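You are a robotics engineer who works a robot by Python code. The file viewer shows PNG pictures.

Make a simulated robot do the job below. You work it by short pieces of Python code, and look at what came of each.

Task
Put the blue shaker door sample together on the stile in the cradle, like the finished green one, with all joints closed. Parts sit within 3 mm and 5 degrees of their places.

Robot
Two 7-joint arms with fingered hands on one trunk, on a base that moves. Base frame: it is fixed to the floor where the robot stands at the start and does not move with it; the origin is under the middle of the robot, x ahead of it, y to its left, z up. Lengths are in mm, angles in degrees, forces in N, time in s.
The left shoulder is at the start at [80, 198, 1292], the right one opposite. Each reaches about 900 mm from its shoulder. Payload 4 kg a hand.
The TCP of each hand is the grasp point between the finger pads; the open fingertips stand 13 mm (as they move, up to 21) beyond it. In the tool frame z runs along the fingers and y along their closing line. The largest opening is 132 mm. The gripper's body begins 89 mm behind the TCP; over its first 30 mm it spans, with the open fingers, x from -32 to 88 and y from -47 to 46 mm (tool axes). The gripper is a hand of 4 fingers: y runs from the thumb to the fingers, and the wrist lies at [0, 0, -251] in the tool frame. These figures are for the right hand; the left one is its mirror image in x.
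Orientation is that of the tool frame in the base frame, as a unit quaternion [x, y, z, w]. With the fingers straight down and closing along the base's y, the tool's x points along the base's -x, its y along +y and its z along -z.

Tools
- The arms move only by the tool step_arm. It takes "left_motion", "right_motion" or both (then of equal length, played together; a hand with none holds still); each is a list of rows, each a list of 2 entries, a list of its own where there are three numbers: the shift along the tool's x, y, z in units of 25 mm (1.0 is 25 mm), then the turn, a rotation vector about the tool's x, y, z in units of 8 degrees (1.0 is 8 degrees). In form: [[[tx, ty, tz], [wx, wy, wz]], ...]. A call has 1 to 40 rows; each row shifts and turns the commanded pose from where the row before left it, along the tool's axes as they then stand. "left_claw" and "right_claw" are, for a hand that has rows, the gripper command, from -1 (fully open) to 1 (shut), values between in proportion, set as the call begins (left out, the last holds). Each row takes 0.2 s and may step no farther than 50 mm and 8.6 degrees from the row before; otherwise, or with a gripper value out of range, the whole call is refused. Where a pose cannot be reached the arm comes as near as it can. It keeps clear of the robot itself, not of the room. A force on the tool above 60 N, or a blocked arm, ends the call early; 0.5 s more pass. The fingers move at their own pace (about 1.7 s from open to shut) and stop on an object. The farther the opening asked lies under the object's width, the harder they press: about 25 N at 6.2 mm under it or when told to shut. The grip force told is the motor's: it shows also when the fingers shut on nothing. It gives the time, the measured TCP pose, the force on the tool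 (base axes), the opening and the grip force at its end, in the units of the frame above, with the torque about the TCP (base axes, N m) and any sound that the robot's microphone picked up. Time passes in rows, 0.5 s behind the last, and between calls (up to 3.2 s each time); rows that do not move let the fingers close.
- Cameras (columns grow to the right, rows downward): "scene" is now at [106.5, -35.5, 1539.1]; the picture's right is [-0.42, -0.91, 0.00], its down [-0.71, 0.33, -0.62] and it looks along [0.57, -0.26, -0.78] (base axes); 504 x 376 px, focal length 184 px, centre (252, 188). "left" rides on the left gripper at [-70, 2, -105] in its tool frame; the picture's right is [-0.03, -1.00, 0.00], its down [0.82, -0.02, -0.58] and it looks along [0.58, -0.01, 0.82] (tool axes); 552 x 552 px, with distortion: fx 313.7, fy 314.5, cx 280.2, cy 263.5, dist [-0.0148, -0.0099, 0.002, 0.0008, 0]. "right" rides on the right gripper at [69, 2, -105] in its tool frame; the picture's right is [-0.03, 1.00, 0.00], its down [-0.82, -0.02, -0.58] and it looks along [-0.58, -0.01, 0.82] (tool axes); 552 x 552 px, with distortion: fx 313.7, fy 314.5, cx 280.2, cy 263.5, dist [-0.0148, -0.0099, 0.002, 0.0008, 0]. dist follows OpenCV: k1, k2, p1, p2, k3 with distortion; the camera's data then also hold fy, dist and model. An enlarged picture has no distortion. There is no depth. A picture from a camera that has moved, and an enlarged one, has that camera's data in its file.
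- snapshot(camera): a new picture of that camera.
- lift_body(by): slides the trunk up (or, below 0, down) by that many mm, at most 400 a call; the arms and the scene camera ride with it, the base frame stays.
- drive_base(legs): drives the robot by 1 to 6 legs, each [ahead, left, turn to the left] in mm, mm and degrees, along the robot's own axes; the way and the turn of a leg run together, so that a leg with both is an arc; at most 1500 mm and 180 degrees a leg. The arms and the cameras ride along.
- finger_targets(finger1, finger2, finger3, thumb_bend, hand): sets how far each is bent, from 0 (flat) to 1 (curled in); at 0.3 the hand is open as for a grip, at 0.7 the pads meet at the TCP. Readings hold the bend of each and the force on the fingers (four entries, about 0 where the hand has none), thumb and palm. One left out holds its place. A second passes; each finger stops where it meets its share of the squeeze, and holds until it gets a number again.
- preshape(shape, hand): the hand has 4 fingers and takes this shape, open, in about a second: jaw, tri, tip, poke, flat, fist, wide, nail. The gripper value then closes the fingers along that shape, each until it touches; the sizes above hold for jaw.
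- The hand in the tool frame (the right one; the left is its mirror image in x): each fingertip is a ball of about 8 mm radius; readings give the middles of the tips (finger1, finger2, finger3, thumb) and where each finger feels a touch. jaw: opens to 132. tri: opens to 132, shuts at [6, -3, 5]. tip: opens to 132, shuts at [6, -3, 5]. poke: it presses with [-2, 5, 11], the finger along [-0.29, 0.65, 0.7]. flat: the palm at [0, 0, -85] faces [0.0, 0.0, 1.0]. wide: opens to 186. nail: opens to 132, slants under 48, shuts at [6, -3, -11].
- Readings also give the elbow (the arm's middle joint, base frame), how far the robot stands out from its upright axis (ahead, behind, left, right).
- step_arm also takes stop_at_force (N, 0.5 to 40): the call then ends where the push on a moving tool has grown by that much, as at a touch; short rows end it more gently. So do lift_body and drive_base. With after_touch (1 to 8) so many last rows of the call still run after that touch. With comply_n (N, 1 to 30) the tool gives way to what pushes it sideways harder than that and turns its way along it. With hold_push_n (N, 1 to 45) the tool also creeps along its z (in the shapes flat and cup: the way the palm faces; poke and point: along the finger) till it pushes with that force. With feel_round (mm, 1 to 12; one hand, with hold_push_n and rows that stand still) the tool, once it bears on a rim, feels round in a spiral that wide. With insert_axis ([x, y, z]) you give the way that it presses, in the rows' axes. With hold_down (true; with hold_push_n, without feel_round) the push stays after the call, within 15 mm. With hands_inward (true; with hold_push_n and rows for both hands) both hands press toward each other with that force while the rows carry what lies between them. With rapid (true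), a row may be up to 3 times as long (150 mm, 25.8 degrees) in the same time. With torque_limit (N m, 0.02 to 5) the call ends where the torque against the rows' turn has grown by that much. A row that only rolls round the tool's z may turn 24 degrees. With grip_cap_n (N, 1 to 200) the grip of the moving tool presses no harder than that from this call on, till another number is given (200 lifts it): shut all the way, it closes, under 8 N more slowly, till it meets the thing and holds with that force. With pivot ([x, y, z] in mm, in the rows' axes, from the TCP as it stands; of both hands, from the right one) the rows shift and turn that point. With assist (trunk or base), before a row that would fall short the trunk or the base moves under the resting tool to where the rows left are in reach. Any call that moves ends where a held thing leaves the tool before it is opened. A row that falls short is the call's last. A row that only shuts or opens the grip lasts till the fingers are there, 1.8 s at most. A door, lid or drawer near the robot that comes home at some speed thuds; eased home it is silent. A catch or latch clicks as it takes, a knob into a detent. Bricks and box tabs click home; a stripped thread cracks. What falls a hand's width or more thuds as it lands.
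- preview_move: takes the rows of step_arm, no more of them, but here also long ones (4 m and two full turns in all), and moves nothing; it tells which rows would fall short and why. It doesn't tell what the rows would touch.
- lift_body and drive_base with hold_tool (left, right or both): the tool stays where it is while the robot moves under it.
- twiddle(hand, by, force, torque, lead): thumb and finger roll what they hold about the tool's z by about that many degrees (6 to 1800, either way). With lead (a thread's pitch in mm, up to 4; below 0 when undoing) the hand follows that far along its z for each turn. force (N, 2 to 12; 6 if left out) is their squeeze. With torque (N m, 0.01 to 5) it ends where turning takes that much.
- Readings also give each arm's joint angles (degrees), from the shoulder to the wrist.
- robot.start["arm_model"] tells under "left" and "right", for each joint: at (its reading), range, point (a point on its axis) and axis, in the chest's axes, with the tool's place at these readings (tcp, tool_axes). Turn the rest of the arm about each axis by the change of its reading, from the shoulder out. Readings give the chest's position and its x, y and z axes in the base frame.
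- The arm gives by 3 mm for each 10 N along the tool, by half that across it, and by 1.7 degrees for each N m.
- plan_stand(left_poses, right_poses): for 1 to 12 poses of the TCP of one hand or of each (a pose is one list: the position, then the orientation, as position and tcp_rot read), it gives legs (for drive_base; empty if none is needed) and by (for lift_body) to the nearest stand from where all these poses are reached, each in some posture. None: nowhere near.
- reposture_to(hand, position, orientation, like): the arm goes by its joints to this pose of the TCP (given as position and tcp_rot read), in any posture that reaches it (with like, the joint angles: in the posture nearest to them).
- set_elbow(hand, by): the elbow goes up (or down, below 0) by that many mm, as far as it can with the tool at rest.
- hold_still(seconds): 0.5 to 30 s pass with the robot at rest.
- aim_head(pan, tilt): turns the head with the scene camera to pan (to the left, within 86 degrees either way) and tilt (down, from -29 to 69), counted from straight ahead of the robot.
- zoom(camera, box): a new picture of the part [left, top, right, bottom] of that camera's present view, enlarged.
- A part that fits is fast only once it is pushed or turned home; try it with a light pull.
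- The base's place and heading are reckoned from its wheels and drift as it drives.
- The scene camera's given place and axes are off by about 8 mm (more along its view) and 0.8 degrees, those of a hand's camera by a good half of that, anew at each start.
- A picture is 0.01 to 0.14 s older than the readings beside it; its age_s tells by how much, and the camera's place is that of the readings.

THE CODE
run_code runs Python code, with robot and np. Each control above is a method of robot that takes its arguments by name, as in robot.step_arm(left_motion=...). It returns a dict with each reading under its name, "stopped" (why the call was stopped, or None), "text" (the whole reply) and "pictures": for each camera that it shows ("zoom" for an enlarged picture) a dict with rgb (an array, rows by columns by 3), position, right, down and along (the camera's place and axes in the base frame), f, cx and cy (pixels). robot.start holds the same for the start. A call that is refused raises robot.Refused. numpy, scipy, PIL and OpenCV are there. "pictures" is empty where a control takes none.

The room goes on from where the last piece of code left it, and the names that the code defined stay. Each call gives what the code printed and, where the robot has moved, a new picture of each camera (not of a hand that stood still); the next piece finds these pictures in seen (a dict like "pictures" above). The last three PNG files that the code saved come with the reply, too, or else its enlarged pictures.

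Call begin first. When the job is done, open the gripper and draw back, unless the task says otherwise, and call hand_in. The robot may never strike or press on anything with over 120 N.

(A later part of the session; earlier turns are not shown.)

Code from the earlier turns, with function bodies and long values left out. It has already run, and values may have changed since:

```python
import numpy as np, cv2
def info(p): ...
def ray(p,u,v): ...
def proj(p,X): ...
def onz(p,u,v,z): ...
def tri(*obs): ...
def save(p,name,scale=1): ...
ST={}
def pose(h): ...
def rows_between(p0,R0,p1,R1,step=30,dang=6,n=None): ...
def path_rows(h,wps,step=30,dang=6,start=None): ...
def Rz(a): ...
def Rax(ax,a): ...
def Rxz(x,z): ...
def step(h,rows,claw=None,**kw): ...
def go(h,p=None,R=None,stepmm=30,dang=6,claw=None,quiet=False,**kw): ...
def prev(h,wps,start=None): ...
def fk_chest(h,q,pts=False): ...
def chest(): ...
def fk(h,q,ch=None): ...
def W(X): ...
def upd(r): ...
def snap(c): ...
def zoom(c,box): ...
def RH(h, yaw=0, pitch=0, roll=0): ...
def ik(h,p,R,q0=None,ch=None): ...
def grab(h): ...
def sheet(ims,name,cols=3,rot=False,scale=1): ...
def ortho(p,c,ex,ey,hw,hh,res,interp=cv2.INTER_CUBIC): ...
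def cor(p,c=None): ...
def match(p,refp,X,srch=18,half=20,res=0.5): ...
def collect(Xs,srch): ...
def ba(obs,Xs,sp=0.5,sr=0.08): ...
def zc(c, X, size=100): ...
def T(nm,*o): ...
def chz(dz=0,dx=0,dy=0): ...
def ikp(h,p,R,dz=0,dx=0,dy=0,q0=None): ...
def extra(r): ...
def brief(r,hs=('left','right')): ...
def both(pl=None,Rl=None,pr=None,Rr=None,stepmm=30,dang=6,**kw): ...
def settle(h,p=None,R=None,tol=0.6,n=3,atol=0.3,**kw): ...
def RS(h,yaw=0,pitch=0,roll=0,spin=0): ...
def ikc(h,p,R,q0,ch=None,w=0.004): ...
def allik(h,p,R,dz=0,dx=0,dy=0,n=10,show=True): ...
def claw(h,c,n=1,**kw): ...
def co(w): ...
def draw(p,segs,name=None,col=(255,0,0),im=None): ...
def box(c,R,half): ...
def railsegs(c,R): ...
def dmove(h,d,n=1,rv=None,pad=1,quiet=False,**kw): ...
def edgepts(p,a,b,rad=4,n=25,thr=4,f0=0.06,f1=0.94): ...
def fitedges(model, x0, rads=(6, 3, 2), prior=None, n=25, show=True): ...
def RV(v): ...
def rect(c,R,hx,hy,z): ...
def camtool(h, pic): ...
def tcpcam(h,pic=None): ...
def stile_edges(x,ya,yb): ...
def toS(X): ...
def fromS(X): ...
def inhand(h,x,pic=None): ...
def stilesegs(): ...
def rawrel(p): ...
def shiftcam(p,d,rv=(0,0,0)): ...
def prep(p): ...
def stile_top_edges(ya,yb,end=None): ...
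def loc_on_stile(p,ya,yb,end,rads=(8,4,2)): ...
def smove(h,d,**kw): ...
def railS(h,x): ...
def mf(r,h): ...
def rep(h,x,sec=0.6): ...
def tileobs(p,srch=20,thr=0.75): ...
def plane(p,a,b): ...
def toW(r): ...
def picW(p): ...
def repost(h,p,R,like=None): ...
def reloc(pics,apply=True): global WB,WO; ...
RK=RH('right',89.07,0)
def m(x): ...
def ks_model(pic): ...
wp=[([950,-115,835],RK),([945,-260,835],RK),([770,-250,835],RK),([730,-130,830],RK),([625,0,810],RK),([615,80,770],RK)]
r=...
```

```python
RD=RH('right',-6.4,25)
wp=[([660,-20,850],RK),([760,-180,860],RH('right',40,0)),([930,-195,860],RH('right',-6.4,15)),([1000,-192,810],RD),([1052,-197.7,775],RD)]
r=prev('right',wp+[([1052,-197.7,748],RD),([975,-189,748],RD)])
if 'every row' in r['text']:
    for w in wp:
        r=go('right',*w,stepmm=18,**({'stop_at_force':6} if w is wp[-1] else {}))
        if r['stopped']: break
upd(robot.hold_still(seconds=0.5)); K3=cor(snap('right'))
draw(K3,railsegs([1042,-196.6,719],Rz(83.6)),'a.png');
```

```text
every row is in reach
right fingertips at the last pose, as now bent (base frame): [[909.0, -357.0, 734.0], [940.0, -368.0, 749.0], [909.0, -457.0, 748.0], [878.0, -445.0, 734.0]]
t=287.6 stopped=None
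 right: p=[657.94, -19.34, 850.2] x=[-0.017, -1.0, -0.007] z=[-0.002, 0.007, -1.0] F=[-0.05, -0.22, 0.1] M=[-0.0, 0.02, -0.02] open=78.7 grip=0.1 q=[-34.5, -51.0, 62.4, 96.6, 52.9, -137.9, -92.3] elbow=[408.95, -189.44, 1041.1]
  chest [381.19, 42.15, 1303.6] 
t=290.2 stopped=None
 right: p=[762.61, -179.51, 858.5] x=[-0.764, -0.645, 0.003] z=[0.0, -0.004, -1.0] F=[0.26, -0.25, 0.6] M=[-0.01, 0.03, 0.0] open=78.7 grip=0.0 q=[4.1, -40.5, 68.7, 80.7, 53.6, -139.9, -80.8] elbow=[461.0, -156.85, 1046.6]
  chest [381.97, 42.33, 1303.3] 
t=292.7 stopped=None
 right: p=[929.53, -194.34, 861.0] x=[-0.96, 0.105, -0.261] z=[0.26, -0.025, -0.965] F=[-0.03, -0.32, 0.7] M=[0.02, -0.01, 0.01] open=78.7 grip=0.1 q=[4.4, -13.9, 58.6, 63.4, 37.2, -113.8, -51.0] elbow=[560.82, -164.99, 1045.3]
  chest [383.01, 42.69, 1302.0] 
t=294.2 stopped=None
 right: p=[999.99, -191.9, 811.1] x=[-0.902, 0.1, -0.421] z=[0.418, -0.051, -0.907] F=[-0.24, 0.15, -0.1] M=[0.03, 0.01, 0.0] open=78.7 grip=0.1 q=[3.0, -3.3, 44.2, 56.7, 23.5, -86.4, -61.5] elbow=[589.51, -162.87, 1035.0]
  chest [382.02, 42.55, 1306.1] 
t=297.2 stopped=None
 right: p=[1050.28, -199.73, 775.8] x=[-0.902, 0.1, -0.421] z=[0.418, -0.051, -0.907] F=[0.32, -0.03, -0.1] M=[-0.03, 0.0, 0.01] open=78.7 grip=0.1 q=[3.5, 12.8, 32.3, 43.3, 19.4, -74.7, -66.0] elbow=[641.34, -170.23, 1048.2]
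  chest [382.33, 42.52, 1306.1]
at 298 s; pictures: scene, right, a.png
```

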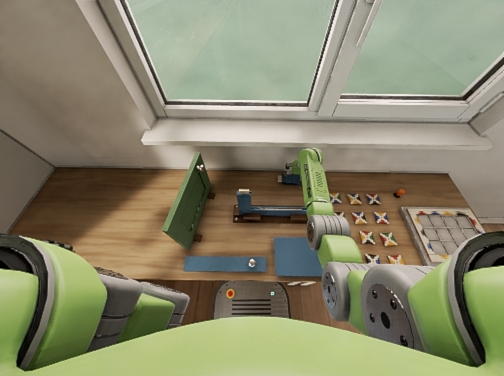

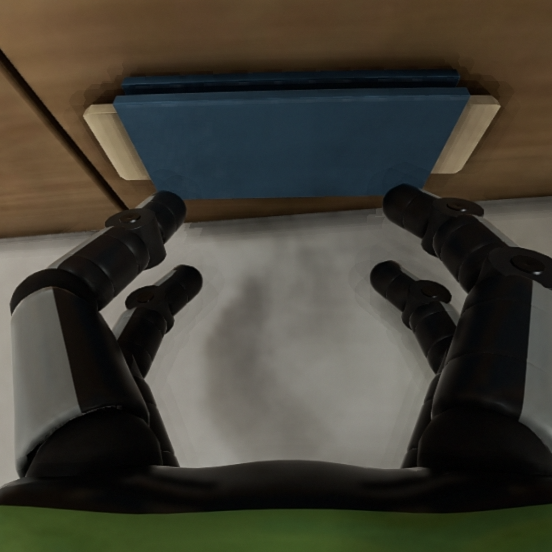

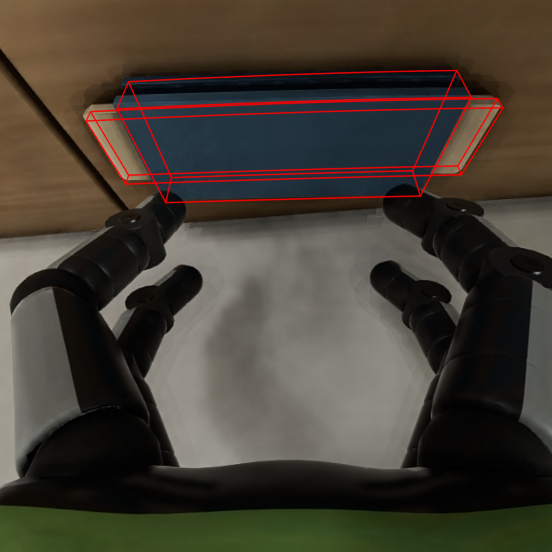

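```python
r=dmove('right',[0,0,-32],n=24,stop_at_force=5); r=upd(robot.hold_still(seconds=0.6)); print(mf(r,'right'),r['right_finger forces'],r['right_position'])
if mf(r,'right')[2]<3.5 and r['right_position'][2]>745:
    r=dmove('right',[0,0,-1.5],n=2); r=upd(robot.hold_still(seconds=0.6)); print(mf(r,'right'),r['right_finger forces'],r['right_position'])
Ka=cor(snap('right'))
r=dmove('right',[-20,2.2,0],n=10); r=upd(robot.hold_still(seconds=0.6)); print(mf(r,'right'),r['right_finger forces'],r['right_position'])
Kb=cor(snap('right')); sheet([Ka,Kb],'a.png',2)
```

```text
d [  0   0 -32] -> [1050.93, -198.55, 751.2] F [-0.44, -0.72, 2.1] M [0.1, 0.02, 0.02] stopped in row 21 (right hand): the force on the tool changed by as much as was asked; the commanded pose now lies on the row's line, as far along as the tool got 
[ 0.38 -0.07  2.12] [2.5, 0.0, 0.0, 0.1, 0.1, 0.0] [1050.88, -198.36, 751.2]
d [ 0.   0.  -1.5] -> [1051.54, -199.84, 751.3] F [0.92, -0.4, 3.3] M [0.16, 0.01, -0.03] None 
[1.07 0.12 2.91] [2.9, 0.0, 0.0, 0.0, 0.0, 0.1] [1051.52, -200.16, 751.2]
d [-20.    2.2   0. ] -> [1032.51, -196.78, 751.6] F [1.44, 0.45, 5.1] M [0.2, -0.0, -0.07] None 
[0.93 0.46 4.56] [4.6, 0.1, 0.1, 0.1, 0.0, 0.0] [1032.53, -196.88, 751.6]
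at 307 s; pictures: scene, right, a.png
```

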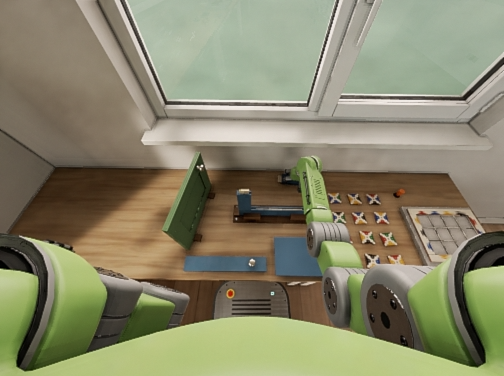

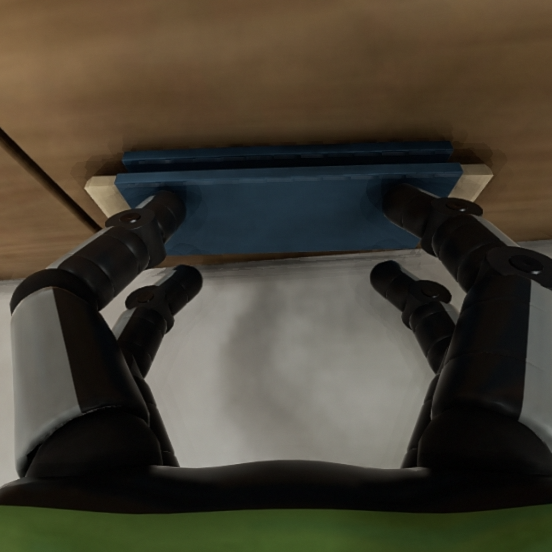

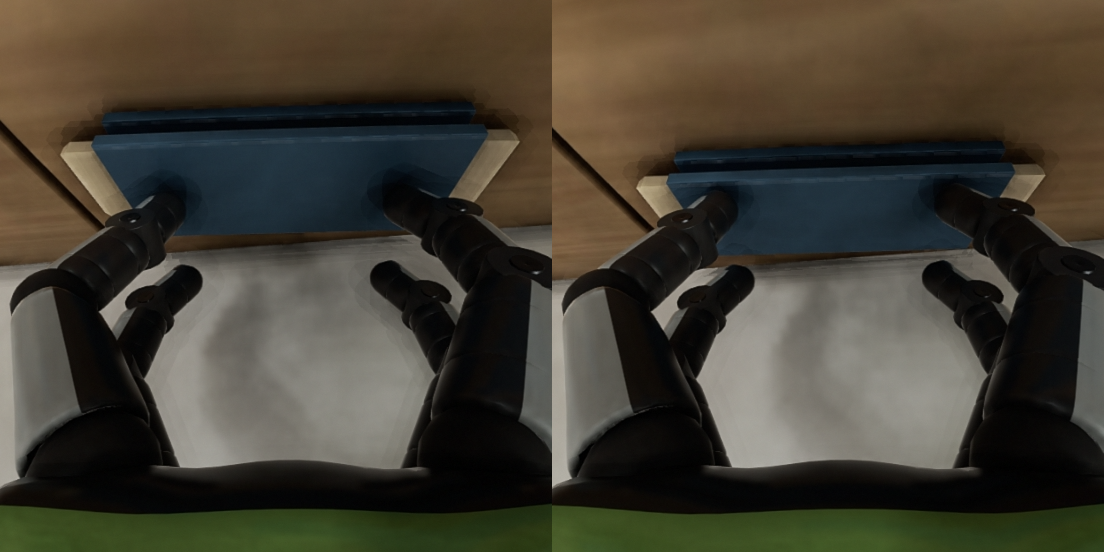

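```python
r=dmove('right',[-15,0,40],n=4); upd(robot.hold_still(seconds=0.5))
p,R=pose('right'); wr=p-251*R[:,2]; print('wrist',wr)
Zs=zc('scene',wr+np.array([0,0,-40]),90)
im=np.array(Zs['rgb'],np.uint8).copy(); c=proj(Zs,wr)[0]; d=(wr-Zs['position'])@Zs['along']
for rr in(40,50,60):
    o=Zs['position']; v=(wr-o)/np.linalg.norm(wr-o); e1=np.cross(v,[0,1,0]); e1/=np.linalg.norm(e1); e2=np.cross(v,e1)
    P=[wr+rr*(np.cos(a)*e1+np.sin(a)*e2) for a in np.linspace(0,2*np.pi,25)]
    draw(Zs,list(zip(P[:-1],P[1:])),im=im)
save(im,'a.png',1.6)
Kc=zc('right',[1110,-197,709.5],150)
print(proj(Kc,[[n,-197,709.5] for n in(1100,1105,1110,1115,1120)])); save(Kc,'b.png')
```

```text
d [-15   0  40] -> [1017.04, -196.57, 789.2] F [0.07, -0.29, -1.5] M [-0.0, -0.04, 0.01] None 
wrist [ 911.85 -184.28 1016.22]
[[272.95 249.03]
 [275.09 263.21]
 [277.16 276.9 ]
 [279.15 290.12]
 [281.08 302.91]]
at 309 s; pictures: scene, right, a.png, b.png
```

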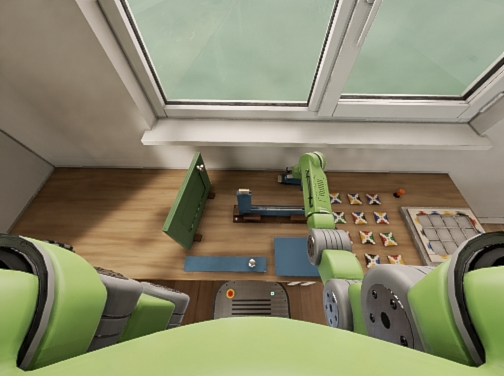

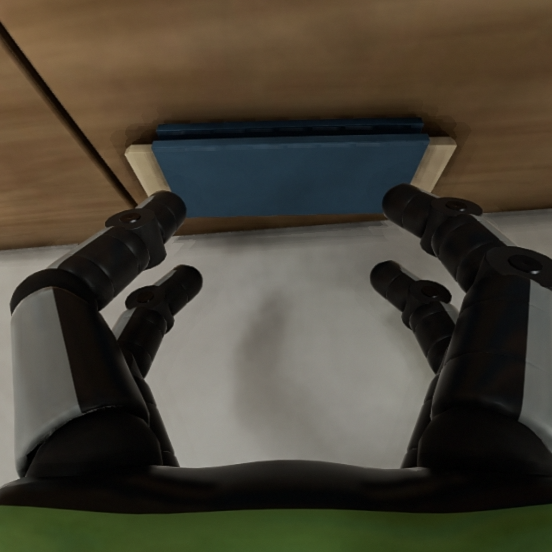

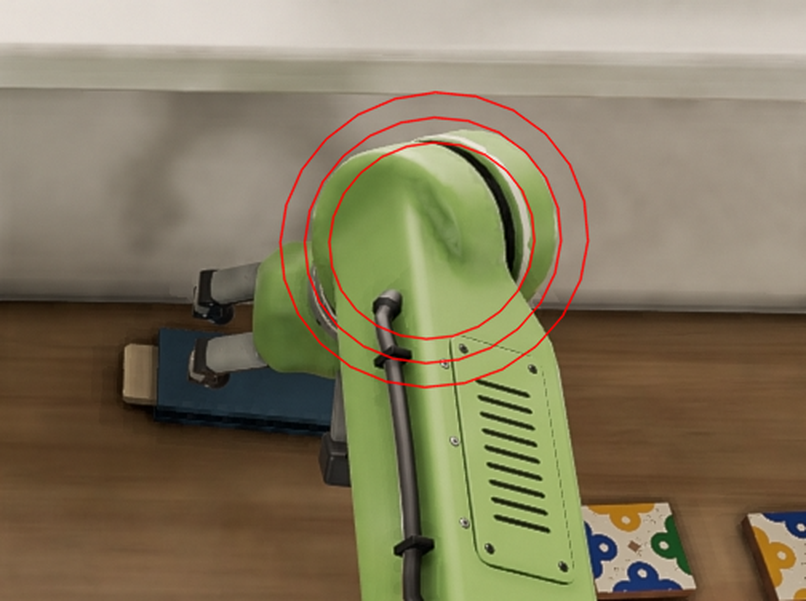

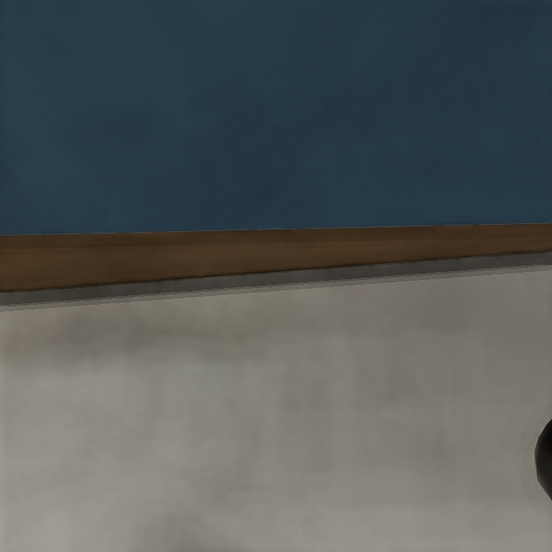

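```python
RHK=Rz(-6.4)@Rax([0,-1,0],12)@RH('right',90,0)
r=go('right',[950,-190,830],RD); r=go('right',[950,-190,830],RHK)
for b in(0.0,0.1,0.2,0.3,0.4,0.5):
    r=upd(robot.finger_targets(hand='right',finger1=1-b*0.8,finger2=1-b*0.8,finger3=b,thumb_bend=b)); r=upd(robot.hold_still(seconds=1)); print(b,r['right_bend'],r['right_fingertips'])
```

```text
t=310.0 stopped=None
 right: p=[950.62, -190.54, 830.8] x=[-0.9, 0.103, -0.424] z=[0.422, -0.049, -0.905] F=[-0.21, 0.46, -0.3] M=[-0.0, 0.01, 0.02] open=78.7 grip=0.0 q=[3.1, -16.4, 51.9, 66.8, 26.1, -92.2, -59.4] elbow=[537.74, -164.33, 1029.5]
  chest [381.59, 43.07, 1305.9] 
t=313.6 stopped=None
 right: p=[948.41, -188.6, 829.9] x=[-0.11, -0.994, -0.0] z=[0.206, -0.022, -0.978] F=[-0.1, -0.44, -0.4] M=[-0.01, -0.02, 0.0] open=78.7 grip=0.0 q=[3.6, -3.5, 46.9, 60.0, 35.9, -111.5, -141.3] elbow=[591.17, -166.38, 1042.4]
  chest [382.43, 42.96, 1305.9] 
0.0 [0.94, 0.94, 0.0, 0.17] [[17.8, -23.6, -33.0], [-18.5, -22.6, -32.8], [-18.5, -102.7, -12.2], [18.1, -101.0, -11.1]]
0.1 [0.92, 0.92, 0.1, 0.15] [[18.6, -19.8, -30.1], [-18.4, -19.6, -30.0], [-18.3, -95.2, -7.0], [17.8, -94.2, -6.2]]
0.2 [0.84, 0.84, 0.2, 0.22] [[18.3, -13.3, -14.3], [-17.6, -13.8, -14.9], [-17.5, -83.8, 0.8], [18.0, -83.2, 2.0]]
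0.3 [0.76, 0.76, 0.3, 0.31] [[18.7, -3.1, -1.2], [-17.8, -2.3, -2.1], [-18.0, -74.6, 5.1], [18.5, -78.0, 4.0]]
0.4 [0.68, 0.68, 0.4, 0.42] [[18.0, 10.4, 5.6], [-17.5, 11.6, 5.1], [-17.7, -58.0, 4.8], [17.3, -57.7, 4.8]]
0.5 [0.6, 0.6, 0.5, 0.5] [[17.9, 23.9, 5.6], [-18.6, 24.0, 5.0], [-18.5, -41.4, 5.5], [17.9, -41.2, 5.0]]
at 326 s; pictures: scene, right
```

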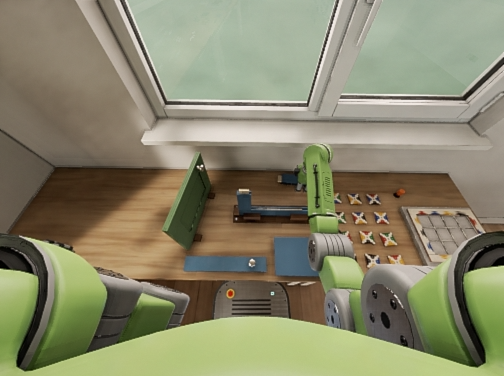

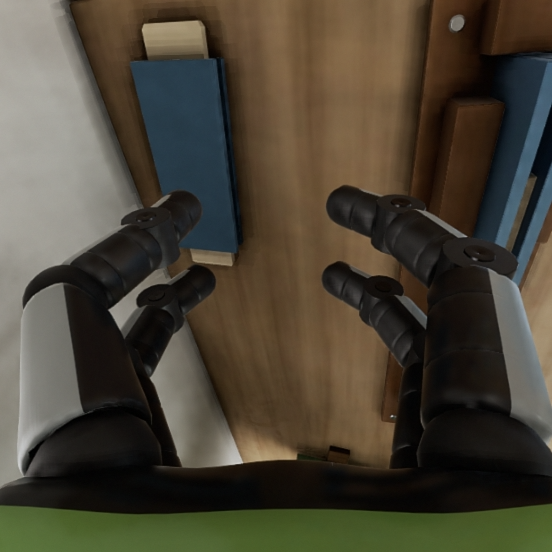

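```python
r=upd(robot.finger_targets(hand='right',finger1=0.6,finger2=0.6,finger3=0.3,thumb_bend=0.3)); upd(robot.hold_still(seconds=0.5))
K4=prep(cor(snap('right')))
def fit_flat(pics,x0,rads=(8,4,2)):
    def m(x): return [(p,a,b) for p in pics for a,b in rect([x[0],x[1],719],Rz(x[2]),70,28.3,9.3)]
    return fitedges(m,x0,rads)
xf=fit_flat([K4],[1040,-197,83.6],rads=(4,3,2)); draw(K4,rect([xf[0],xf[1],719],Rz(xf[2]),70,28.3,9.3),'a.png')
r=upd(robot.finger_targets(hand='right',finger1=1,finger2=1,finger3=0.4,thumb_bend=0.4)); r=upd(robot.hold_still(seconds=1.5)); print(r['right_bend'],r['right_fingertips'])
nrm=Rz(xf[2]-90)@np.array([1,0,0.]); RHK=Rz(xf[2]-90)@Rax([0,-1,0],8)@RH('right',90,0)
tipc=np.array([xf[0],xf[1],722])+nrm*(28.3+8+5); PH=tipc-RHK@np.array([0,-58,5]); print(tipc,PH,PH-251*RHK[:,2])
prev('right',[(PH+[0,0,40],RHK),(PH,RHK),(PH-85*nrm,RHK)])
```

```text
fit [1039.61 -196.4    83.1 ] med res px 0.28 n [25, 25, 17, 25]
[1.0, 1.0, 0.4, 0.37] [[17.8, -21.7, -43.4], [-18.2, -22.1, -44.6], [-17.7, -57.6, 5.5], [17.8, -48.1, 2.5]]
[1080.61 -201.36  722.  ] [1022.9  -194.38  718.88] [ 988.22 -190.19  967.44]
every row is in reach
right fingertips at the last pose, as now bent (base frame): [[880.0, -417.0, 766.0], [893.0, -383.0, 766.0], [933.0, -398.0, 722.0], [910.0, -428.0, 724.0]]
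at 331 s; pictures: scene, right, a.png
```

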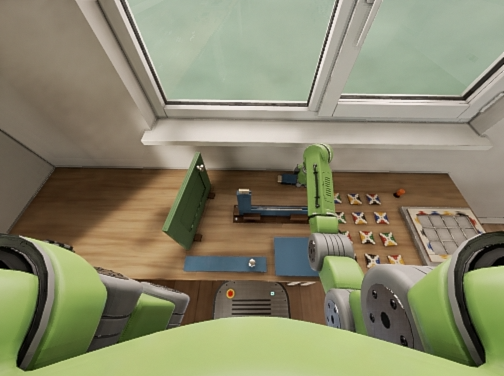

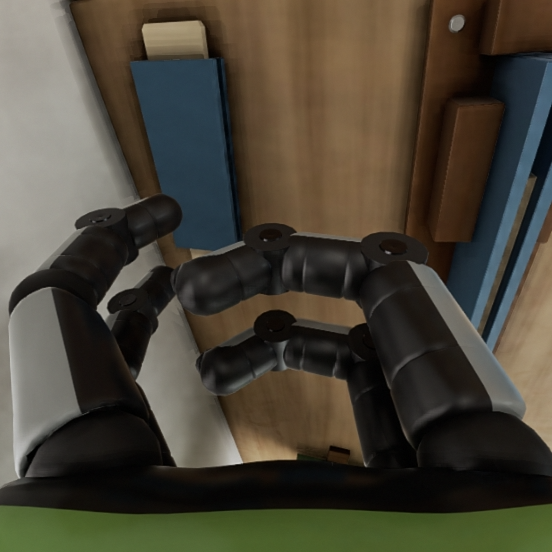

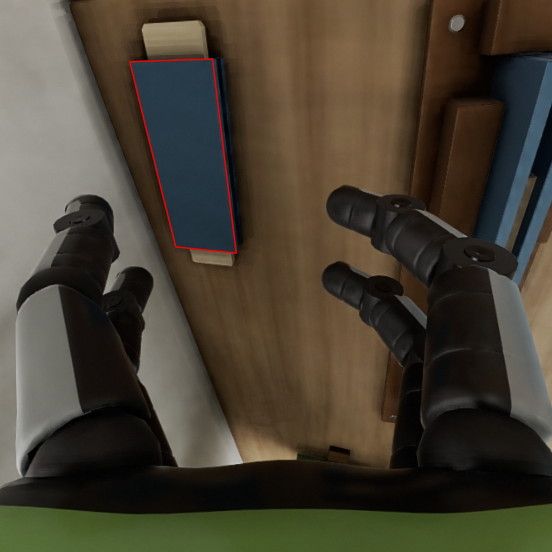

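```python
for b in(0.3,0.4):
    r=upd(robot.finger_targets(hand='right',finger3=b,thumb_bend=b)); r=upd(robot.hold_still(seconds=1.5)); print(r['right_bend'],r['right_fingertips'],r['right_finger forces'])
```

```text
[1.0, 1.0, 0.3, 0.24] [[17.8, -21.7, -43.4], [-18.2, -22.1, -44.6], [-19.1, -73.5, 6.2], [18.4, -73.6, 4.7]] [0.0, 0.1, 0.0, 0.0, 0.1, 0.0]
[1.0, 1.0, 0.4, 0.34] [[17.8, -21.7, -43.4], [-18.2, -22.1, -44.6], [-18.2, -57.1, 5.0], [17.9, -59.0, 4.1]] [0.1, 0.0, 0.0, 0.1, 0.0, 0.0]
at 336 s; pictures: scene, right
```

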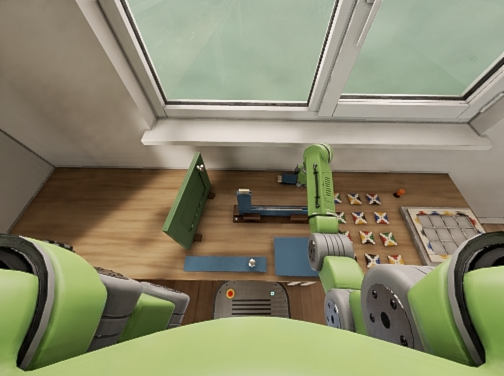

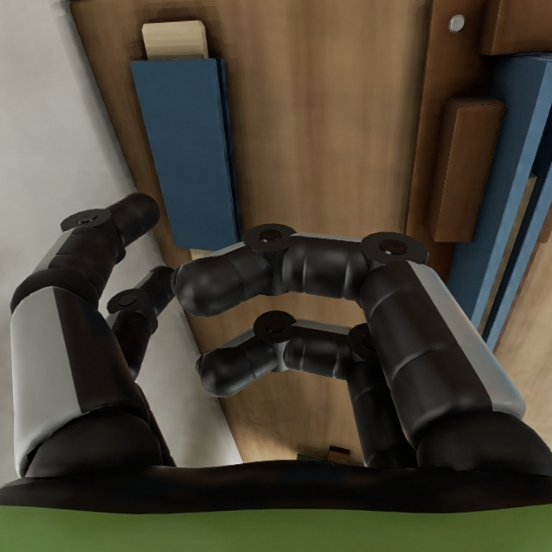

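```python
r=go('right',PH+np.array([-40,4,50]),RHK,stepmm=15)
r=go('right',PH+np.array([0,0,30]),RHK,stepmm=5,stop_at_force=5); upd(robot.hold_still(seconds=0.5))
p,R=pose('right'); print('wrist',p-251*R[:,2],ST['right_fingertips'])
Zs=zc('scene',p-200*R[:,2],100)
```

```text
t=337.6 stopped=None
 right: p=[983.36, -191.15, 768.2] x=[-0.12, -0.993, -0.001] z=[0.134, -0.015, -0.991] F=[-0.65, 0.56, 0.6] M=[-0.01, 0.04, 0.0] open=37.7 grip=0.0 q=[3.4, 12.8, 32.9, 45.1, 30.3, -99.6, -146.2] elbow=[640.79, -167.07, 1051.6]
  chest [382.83, 43.47, 1304.8] 
t=340.0 stopped=None
 right: p=[1022.82, -193.65, 749.8] x=[-0.119, -0.993, -0.001] z=[0.141, -0.016, -0.99] F=[-0.28, 0.75, 0.6] M=[-0.03, -0.02, 0.03] open=37.7 grip=0.1 q=[3.4, 27.7, 21.1, 34.0, 25.7, -88.7, -150.7] elbow=[690.23, -170.89, 1071.1]
  chest [382.73, 43.44, 1304.8] 
wrist [ 987.24 -189.58  998.27] [[17.8, -21.7, -43.4], [-18.2, -22.1, -44.6], [-18.2, -57.1, 5.0], [17.9, -47.5, 1.7]]
at 340 s; pictures: scene, right, 434_zoom.png
```

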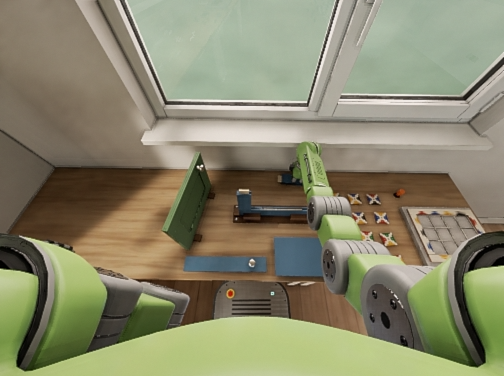

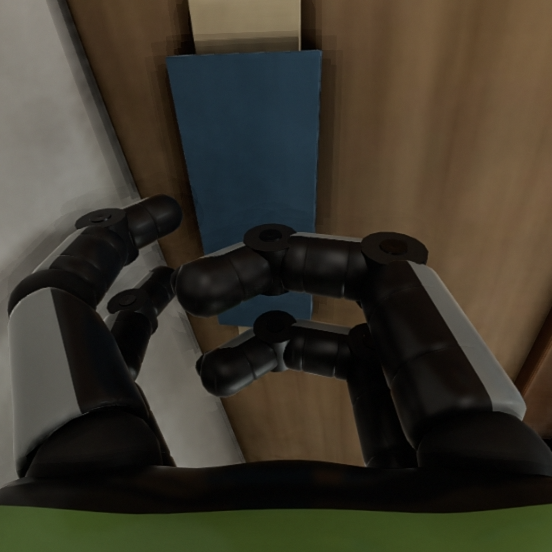

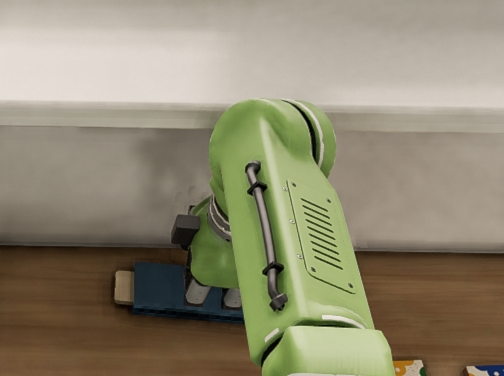

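```python
r=upd(robot.finger_targets(hand='right',thumb_bend=0.335))
for i in range(3):
    r=upd(robot.hold_still(seconds=2)); print(r['right_bend'],r['right_fingertips'],r['right_finger forces'])
```

```text
[1.0, 1.0, 0.4, 0.3] [[17.8, -21.7, -43.4], [-18.2, -22.1, -44.6], [-18.2, -57.1, 5.0], [17.4, -67.3, 4.9]] [0.1, 0.0, 0.1, 0.0, 0.1, 0.0]
[1.0, 1.0, 0.4, 0.32] [[17.8, -21.7, -43.4], [-18.2, -22.1, -44.6], [-18.2, -57.1, 5.0], [17.7, -66.0, 5.6]] [0.1, 0.1, 0.1, 0.1, 0.0, 0.0]
[1.0, 1.0, 0.4, 0.29] [[17.8, -21.7, -43.4], [-18.2, -22.1, -44.6], [-18.2, -57.1, 5.0], [17.4, -68.3, 4.7]] [0.1, 0.0, 0.0, 0.0, 0.0, 0.0]
at 347 s; pictures: scene, right
```

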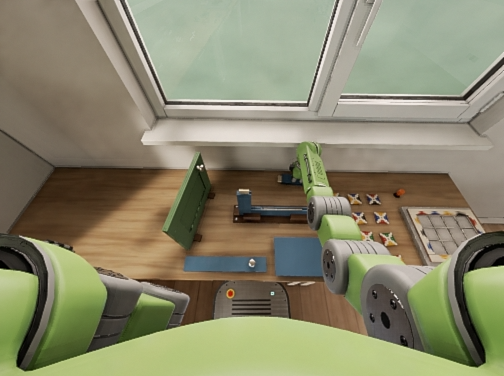

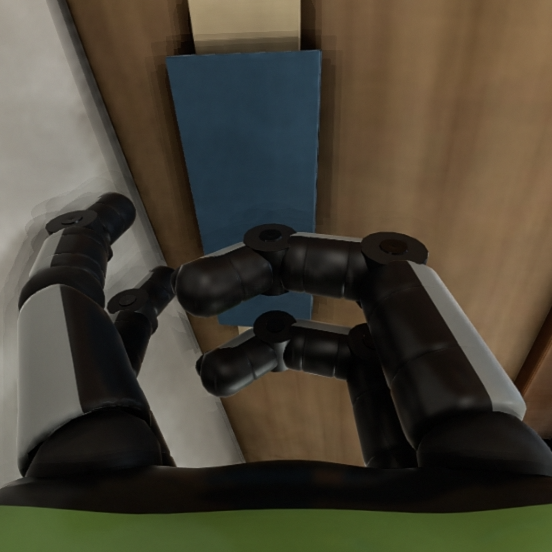

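```python
r=dmove('right',-9*nrm,n=2)
r=upd(robot.finger_targets(hand='right',finger3=0.34))
for i in range(3):
    r=upd(robot.hold_still(seconds=1)); print(r['right_fingertips'])
tp=np.array(r['right_fingertips'])
if abs(tp[2,1]+67)<3 and abs(tp[3,1]+67)<3:
    r=dmove('right',[0,0,-31.5],n=21,stop_at_force=3); r=upd(robot.hold_still(seconds=0.6)); p,R=pose('right'); print(p,mf(r,'right'),r['right_finger forces']); print(p+np.array(r['right_fingertips'])@R.T)
```

```text
d [-8.93  1.08 -0.  ] -> [1014.08, -191.93, 749.4] F [0.17, 0.14, 0.7] M [-0.0, 0.01, -0.03] None 
[[17.8, -21.7, -43.4], [-18.2, -22.1, -44.6], [-17.7, -68.5, 4.5], [18.0, -66.2, 4.9]]
[[17.8, -21.7, -43.4], [-18.2, -22.1, -44.6], [-17.7, -68.5, 4.5], [18.0, -66.2, 4.9]]
[[17.8, -21.7, -43.4], [-18.2, -22.1, -44.6], [-17.7, -68.5, 4.5], [18.0, -66.2, 4.9]]
d [  0.    0.  -31.5] -> [1015.0, -192.33, 718.4] F [-0.24, 0.15, 0.3] M [0.02, 0.0, 0.01] None 
[1014.88 -192.25  718.5 ] [ 0.18 -0.17  0.04] [0.1, 0.1, 0.1, 0.0, 0.1, 0.0]
[[1027.85 -211.8   764.55]
 [1032.35 -176.08  765.85]
 [1084.93 -182.81  723.97]
 [1078.49 -217.99  723.19]]
at 358 s; pictures: scene, right
```

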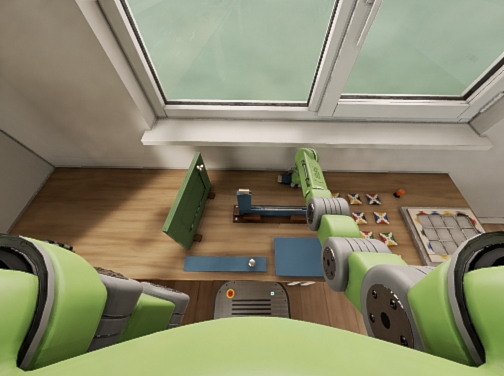

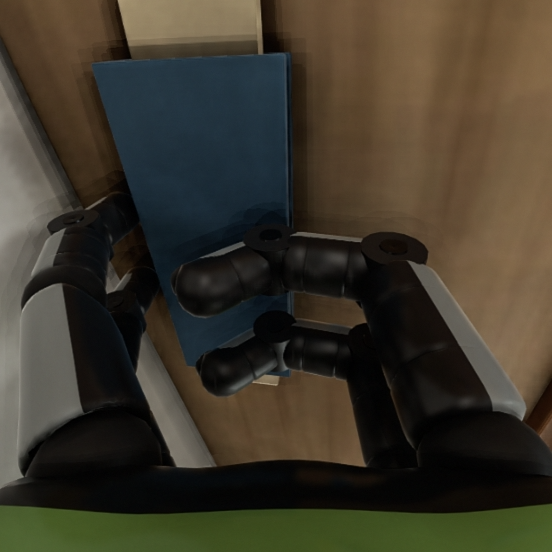

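```python
r=dmove('right',[0,0,-1.5],n=1)
r=dmove('right',-76*nrm,n=25,stop_at_force=6)
r=dmove('right',6*nrm,n=2); r=dmove('right',[0,0,55],n=5)
r=upd(robot.preshape(shape='jaw',hand='right')); r=claw('right',co(76)); upd(robot.hold_still(seconds=1))
K5=prep(cor(snap('right')))
xf2=fit_flat([K5],[xf[0]-70*nrm[0],xf[1]-70*nrm[1],83.1],rads=(14,8,4,2)); draw(K5,rect([xf2[0],xf2[1],719],Rz(xf2[2]),70,28.3,9.3),'a.png');
```

```text
d [ 0.   0.  -1.5] -> [1014.5, -191.52, 717.9] F [-0.05, -0.22, -0.7] M [-0.0, 0.01, 0.0] None 
d [-75.45   9.13  -0.  ] -> [939.64, -182.88, 716.3] F [0.52, -0.9, 0.1] M [0.01, 0.02, 0.01] None 
d [ 5.96 -0.72  0.  ] -> [943.63, -184.08, 716.4] F [-0.38, 0.32, -0.2] M [-0.02, 0.01, -0.01] None 
d [ 0  0 55] -> [946.17, -184.81, 770.6] F [-0.17, 0.27, 0.4] M [-0.04, 0.01, 0.02] None 
right claw -0.15 open 75.9 grip 0.0 tips [[17.6, 46.5, 5.0], [-17.8, 45.8, 5.3], [-17.7, -45.3, 4.8], [18.0, -45.6, 5.1]] ff [0.1, 0.0, 0.0, 0.1, 0.1, 0.0] None 
fit [ 967.99 -187.1    82.  ] med res px 0.35 n [25, 25, 25, 25]
at 370 s; pictures: scene, right, a.png
```

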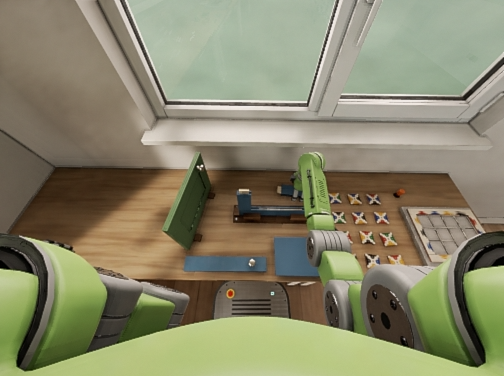

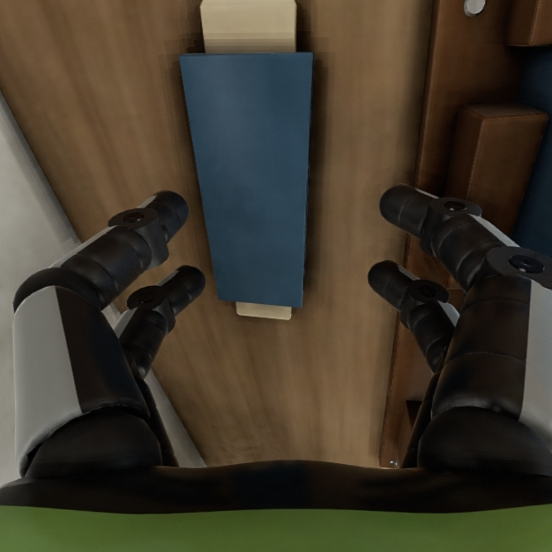

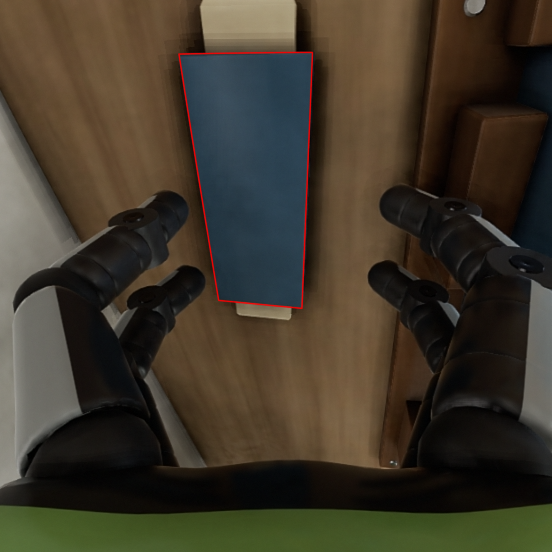

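```python
RR=RH('right',xf2[2],0); pr=np.array([xf2[0],xf2[1],0])+6*(Rz(xf2[2])@[1,0,0])
r=go('right',pr+[0,0,760],RR,stepmm=8); upd(robot.hold_still(seconds=0.5)); print(tcpcam('right')[0],pose('right')[0],pr)
e=pr-(tcpcam('right')[0]+pose('right')[0])/2; e[2]=0
r=dmove('right',e+[0,0,-24],n=10,stop_at_force=4)
if not r['stopped']: r=dmove('right',[0,0,-15],n=15,stop_at_force=3.5)
r=upd(robot.hold_still(seconds=0.6)); print(r['right_position'],mf(r,'right'),r['right_finger forces'],tcpcam('right')[0])
```

```text
t=371.1 stopped=None
 right: p=[968.64, -179.45, 760.6] x=[-0.135, -0.991, 0.001] z=[-0.006, -0.0, -1.0] F=[-0.29, -0.07, -0.2] M=[-0.0, 0.02, 0.02] open=76.0 grip=0.1 q=[2.5, 19.2, 30.6, 37.0, 33.3, -105.3, -141.8] elbow=[663.39, -167.84, 1067.3]
  chest [383.32, 41.83, 1305.8] 
[ 967.12 -181.06  759.89] [ 968.61 -179.76  760.9 ] [ 968.82 -181.16    0.  ]
d [  0.96  -0.75 -24.  ] -> [969.13, -180.66, 734.8] F [0.29, 0.07, -0.3] M [0.01, -0.02, 0.01] None 
d [  0   0 -15] -> [970.55, -180.12, 725.4] F [-0.14, 1.0, 2.2] M [0.05, -0.1, 0.02] stopped in row 14 (right hand): the force on the tool changed by as much as was asked; the commanded pose now lies on the row's line, as far along as the tool got 
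[970.47, -180.24, 725.5] [-0.8   0.45  2.03] [0.0, 0.0, 2.1, 0.1, 0.1, 0.0] [ 970.07 -179.87  724.26]
at 378 s; pictures: scene, right
```

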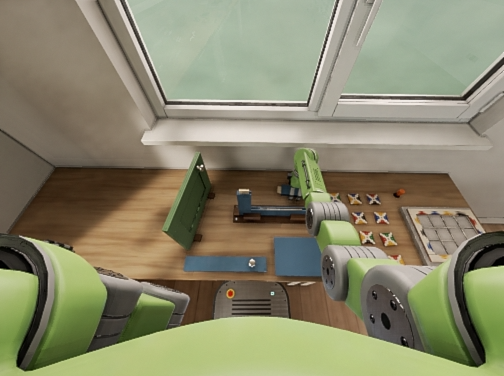

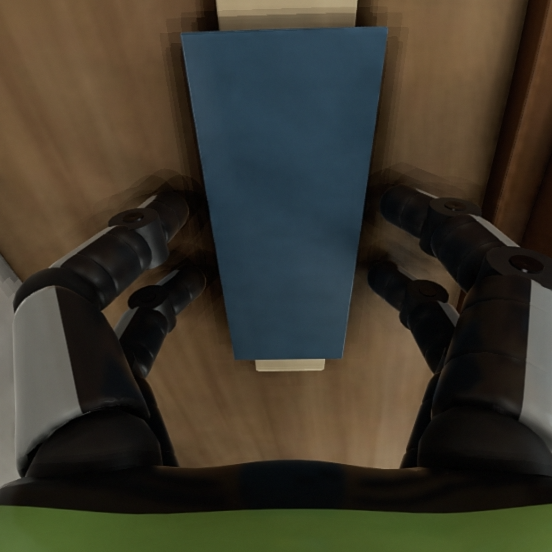

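```python
r=dmove('right',[-0.8,0,1.0],n=1); r=claw('right',1.0)
r=dmove('right',[0,0,25],n=5); r=dmove('right',[-10,0,110],n=6); r=upd(robot.hold_still(seconds=1)); print(mf(r,'right'),r['right_opening'],r['right_finger forces'])
def fit_inhand(h,x0):
    P=camtool(h,prep(cor(snap(h))))
    m=lambda x:[(P,a,b) for a,b in rect(x[:3],RV(x[3:6]),70,x[6]/2,-9.5)]
    x=fitedges(m,x0,rads=(10,6,3,2),prior=[5,5,5,5,5,5,1]); draw(P,rect(x[:3],RV(x[3:6]),70,x[6]/2,-9.5),'a.png'); return x
xr2=fit_inhand('right',[6,0,5,0,0,0,56.6])
tgt=fromS([-5,-141.3,76])
RI=RH('right',-1.67,90)
wp=[([880,-200,900],RH('right',0,0)),([860,-215,905],RH('right',0,45)),(tgt+[0,0,55],RI),(tgt,RI)]
prev('right',wp)
```

```text
d [-0.8  0.   1. ] -> [970.37, -180.68, 725.7] F [0.57, -0.69, -0.5] M [0.02, -0.01, -0.01] None 
right claw 1.0 open 49.9 grip 25.0 tips [[18.0, 33.3, 5.9], [-18.5, 32.7, 5.0], [-18.0, -32.1, 4.4], [19.5, -32.1, 5.3]] ff [25.6, 25.8, 21.0, 0.0, 23.9, 0.1] None 
d [ 0  0 25] -> [968.42, -181.55, 750.5] F [0.29, -0.34, -1.5] M [-0.01, -0.01, 0.02] None 
d [-10   0 110] -> [957.83, -180.69, 859.2] F [-0.7, -0.07, -1.3] M [-0.0, 0.02, 0.01] None 
[-0.05 -0.1  -1.21] 49.7 [26.8, 27.6, 21.1, 0.0, 23.7, 0.1]
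fit [ 6.12  0.83  3.86  0.4   0.56  0.49 56.6 ] med res px 0.11 n [25, 25, 25, 25]
right hand would fall short: row 9, 10, 11, 12 (row 9: the arm would meet the robot's body; short by 3.0 mm and 7.0 degrees; the last pose is in reach with the trunk moved by 50.0 mm; with assist the robot looks for a place from which the rows are in reach)
right fingertips at the last pose, as now bent (base frame): [[777.0, -371.0, 838.0], [777.0, -371.0, 874.0], [760.0, -433.0, 874.0], [760.0, -433.0, 837.0]]
at 384 s; pictures: scene, right, a.png
```

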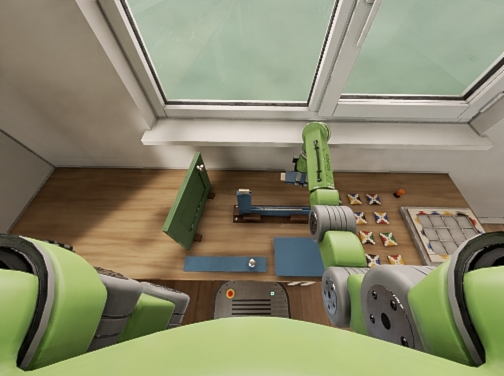

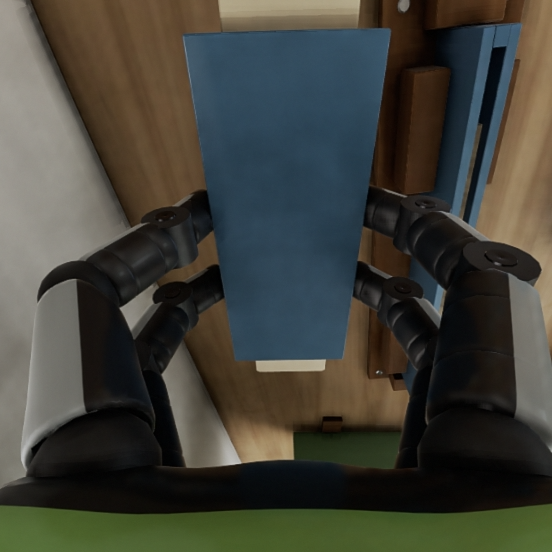

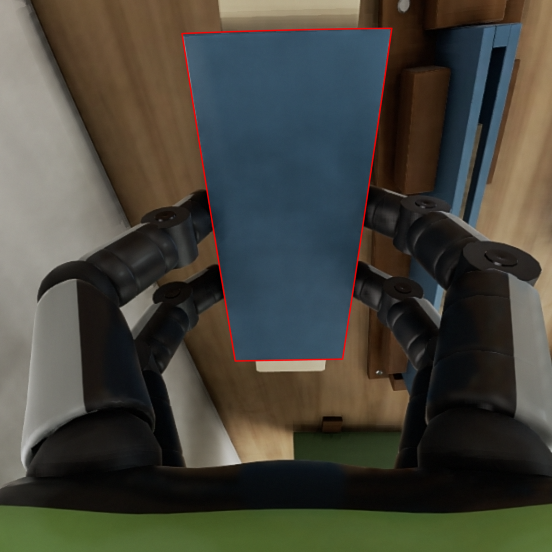

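```python
r=upd(robot.drive_base(legs=[[-133,0,0],[0,-120,0]])); brief(r)
r=go('right',[760,-380,890],RH('right',0,-5)); upd(robot.hold_still(seconds=0.5)); p1=cor(snap('right'))
Z1=zc('scene',[760,-480,720],130)
reloc([Z1],False); reloc([p1],False)
```

```text
t=387.2 stopped=None
 left: p=[450.48, 541.09, 920.8] x=[0.265, 0.964, 0.001] z=[-0.001, 0.001, -1.0] F=[-0.7, 0.35, 0.2] M=[0.06, -0.06, -0.02] open=82.1 grip=0.0 q=[74.6, -6.6, 67.5, 51.6, 59.6, -147.2, -29.8] elbow=[364.53, 256.54, 1088.9]
 right: p=[823.22, -304.55, 859.3] x=[-0.14, -0.99, -0.002] z=[-0.003, 0.003, -1.0] F=[-0.5, 1.22, -0.5] M=[0.02, -0.01, -0.02] open=49.7 grip=24.8 q=[2.6, 9.9, 50.3, 41.0, 44.9, -126.5, -130.3] elbow=[514.89, -289.05, 1087.4]
  chest [247.72, -79.59, 1304.7] 
t=390.3 stopped=None
 right: p=[759.58, -377.74, 891.7] x=[-0.996, -0.005, 0.088] z=[-0.088, -0.007, -0.996] F=[-0.05, -0.22, -0.2] M=[0.0, -0.01, 0.03] open=49.7 grip=24.6 q=[12.0, -3.6, 76.0, 28.1, 47.9, -133.4, -53.8] elbow=[478.8, -311.86, 1121.3]
  chest [247.34, -78.44, 1305.5] 
reloc [ 1.8   1.8   0.04 -0.  ] [3] rms 0.005373502347036939
reloc [3.25 2.19 0.18 0.04] [3] rms 0.10695077366088093
at 391 s; pictures: scene, right, left, 480_zoom.png
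```

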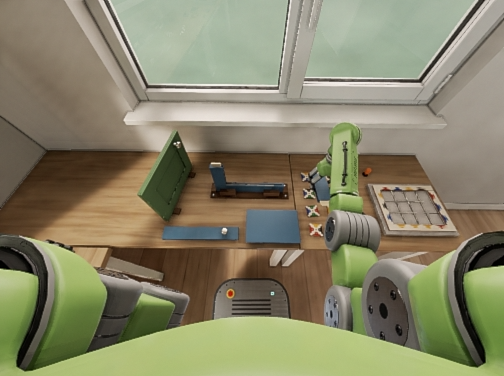

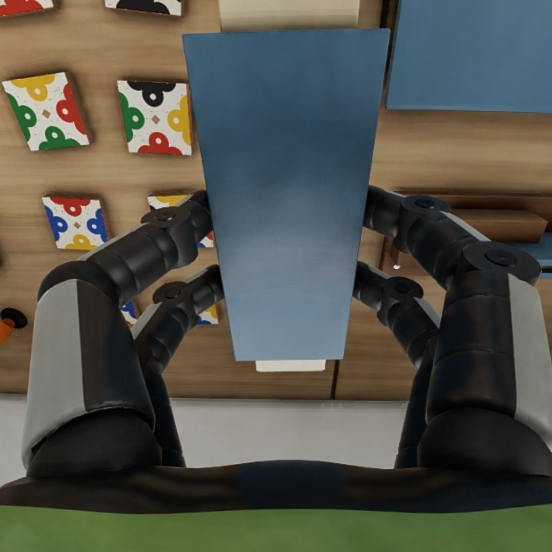

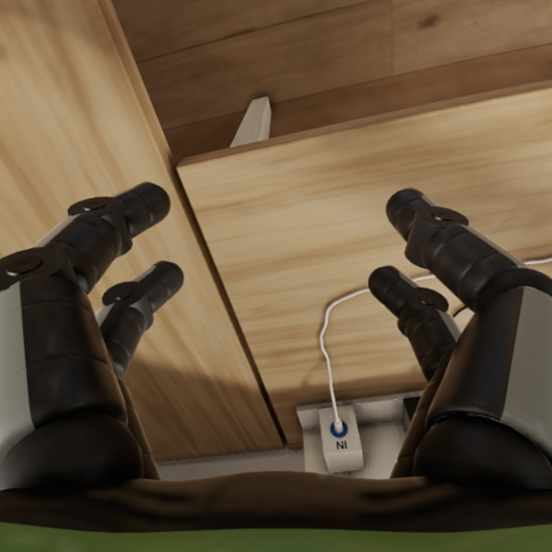

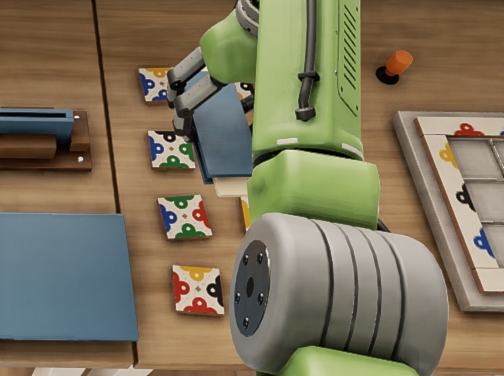

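```python
reloc([p1,Z1])
r=upd(robot.lift_body(by=110)); brief(r)
wl=[([600,430,1030],RH('left',45,5)),([690,250,1030],RH('left',10,5)),([720,60,1030],RH('left',-45,5)),([740,-20,1010],RH('left',-91.67,5))]
r=prev('left',wl)
if 'every row' in r['text']:
    for w in wl:
        r=go('left',*w,stepmm=22,dang=5)
        if r['stopped']: break
```

```text
reloc [ 3.07  2.19  0.3  -0.01] [3, 3] rms 0.2817019727762548
t=393.2 stopped=None
 left: p=[447.64, 542.1, 1029.9] x=[0.26, 0.966, -0.001] z=[-0.003, 0.0, -1.0] F=[-0.25, -0.68, -0.1] M=[0.04, -0.0, -0.02] open=82.1 grip=0.0 q=[74.6, -7.0, 68.7, 50.7, 59.6, -147.3, -29.8] elbow=[364.29, 255.1, 1201.4]
 right: p=[761.27, -375.99, 999.2] x=[-0.996, -0.007, 0.09] z=[-0.09, -0.003, -0.996] F=[-0.05, 0.61, -0.4] M=[-0.01, -0.02, 0.0] open=49.7 grip=25.1 q=[12.1, -3.4, 76.0, 28.1, 48.4, -133.9, -53.4] elbow=[483.07, -308.82, 1228.4]
  chest [249.27, -78.34, 1412.6] 
every row is in reach
left fingertips at the last pose, as now bent (base frame): [[674.0, -161.0, 1003.0], [664.0, -195.0, 1006.0], [761.0, -222.0, 1006.0], [770.0, -186.0, 1003.0]]
t=396.0 stopped=None
 left: p=[601.42, 429.69, 1031.7] x=[0.703, 0.705, 0.088] z=[0.059, 0.066, -0.996] F=[0.71, 0.48, 0.3] M=[-0.01, -0.03, 0.03] open=82.1 grip=0.0 q=[49.3, -19.2, 72.0, 63.0, 57.0, -143.7, -37.0] elbow=[394.25, 191.08, 1183.9]
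  chest [250.38, -78.68, 1412.3] 
t=398.6 stopped=None
 left: p=[690.22, 251.27, 1030.8] x=[0.98, 0.178, 0.09] z=[0.089, 0.015, -0.996] F=[0.6, -0.37, -0.3] M=[-0.02, -0.0, -0.01] open=82.1 grip=0.1 q=[21.2, -27.4, 75.5, 68.8, 59.7, -146.0, -41.7] elbow=[394.06, 145.54, 1178.6]
  chest [250.35, -79.41, 1409.4] 
t=401.5 stopped=None
 left: p=[717.36, 58.92, 1027.6] x=[0.7, -0.709, 0.085] z=[0.06, -0.061, -0.996] F=[-0.12, 0.07, 0.6] M=[-0.01, -0.0, 0.0] open=82.1 grip=0.0 q=[-6.5, -22.5, 71.9, 67.6, 64.1, -148.7, -66.5] elbow=[412.33, 106.15, 1173.4]
  chest [249.58, -79.19, 1408.6] 
t=404.5 stopped=None
 left: p=[740.01, -20.68, 1012.3] x=[-0.028, -0.996, 0.088] z=[-0.002, -0.088, -0.996] F=[-0.19, 0.36, 1.3] M=[0.01, 0.01, -0.03] open=82.1 grip=0.1 q=[-15.4, -6.6, 58.1, 63.7, 67.1, -150.0, -101.9] elbow=[456.02, 84.5, 1166.0]
  chest [249.89, -79.21, 1408.6]
at 405 s; pictures: scene, right, left
```

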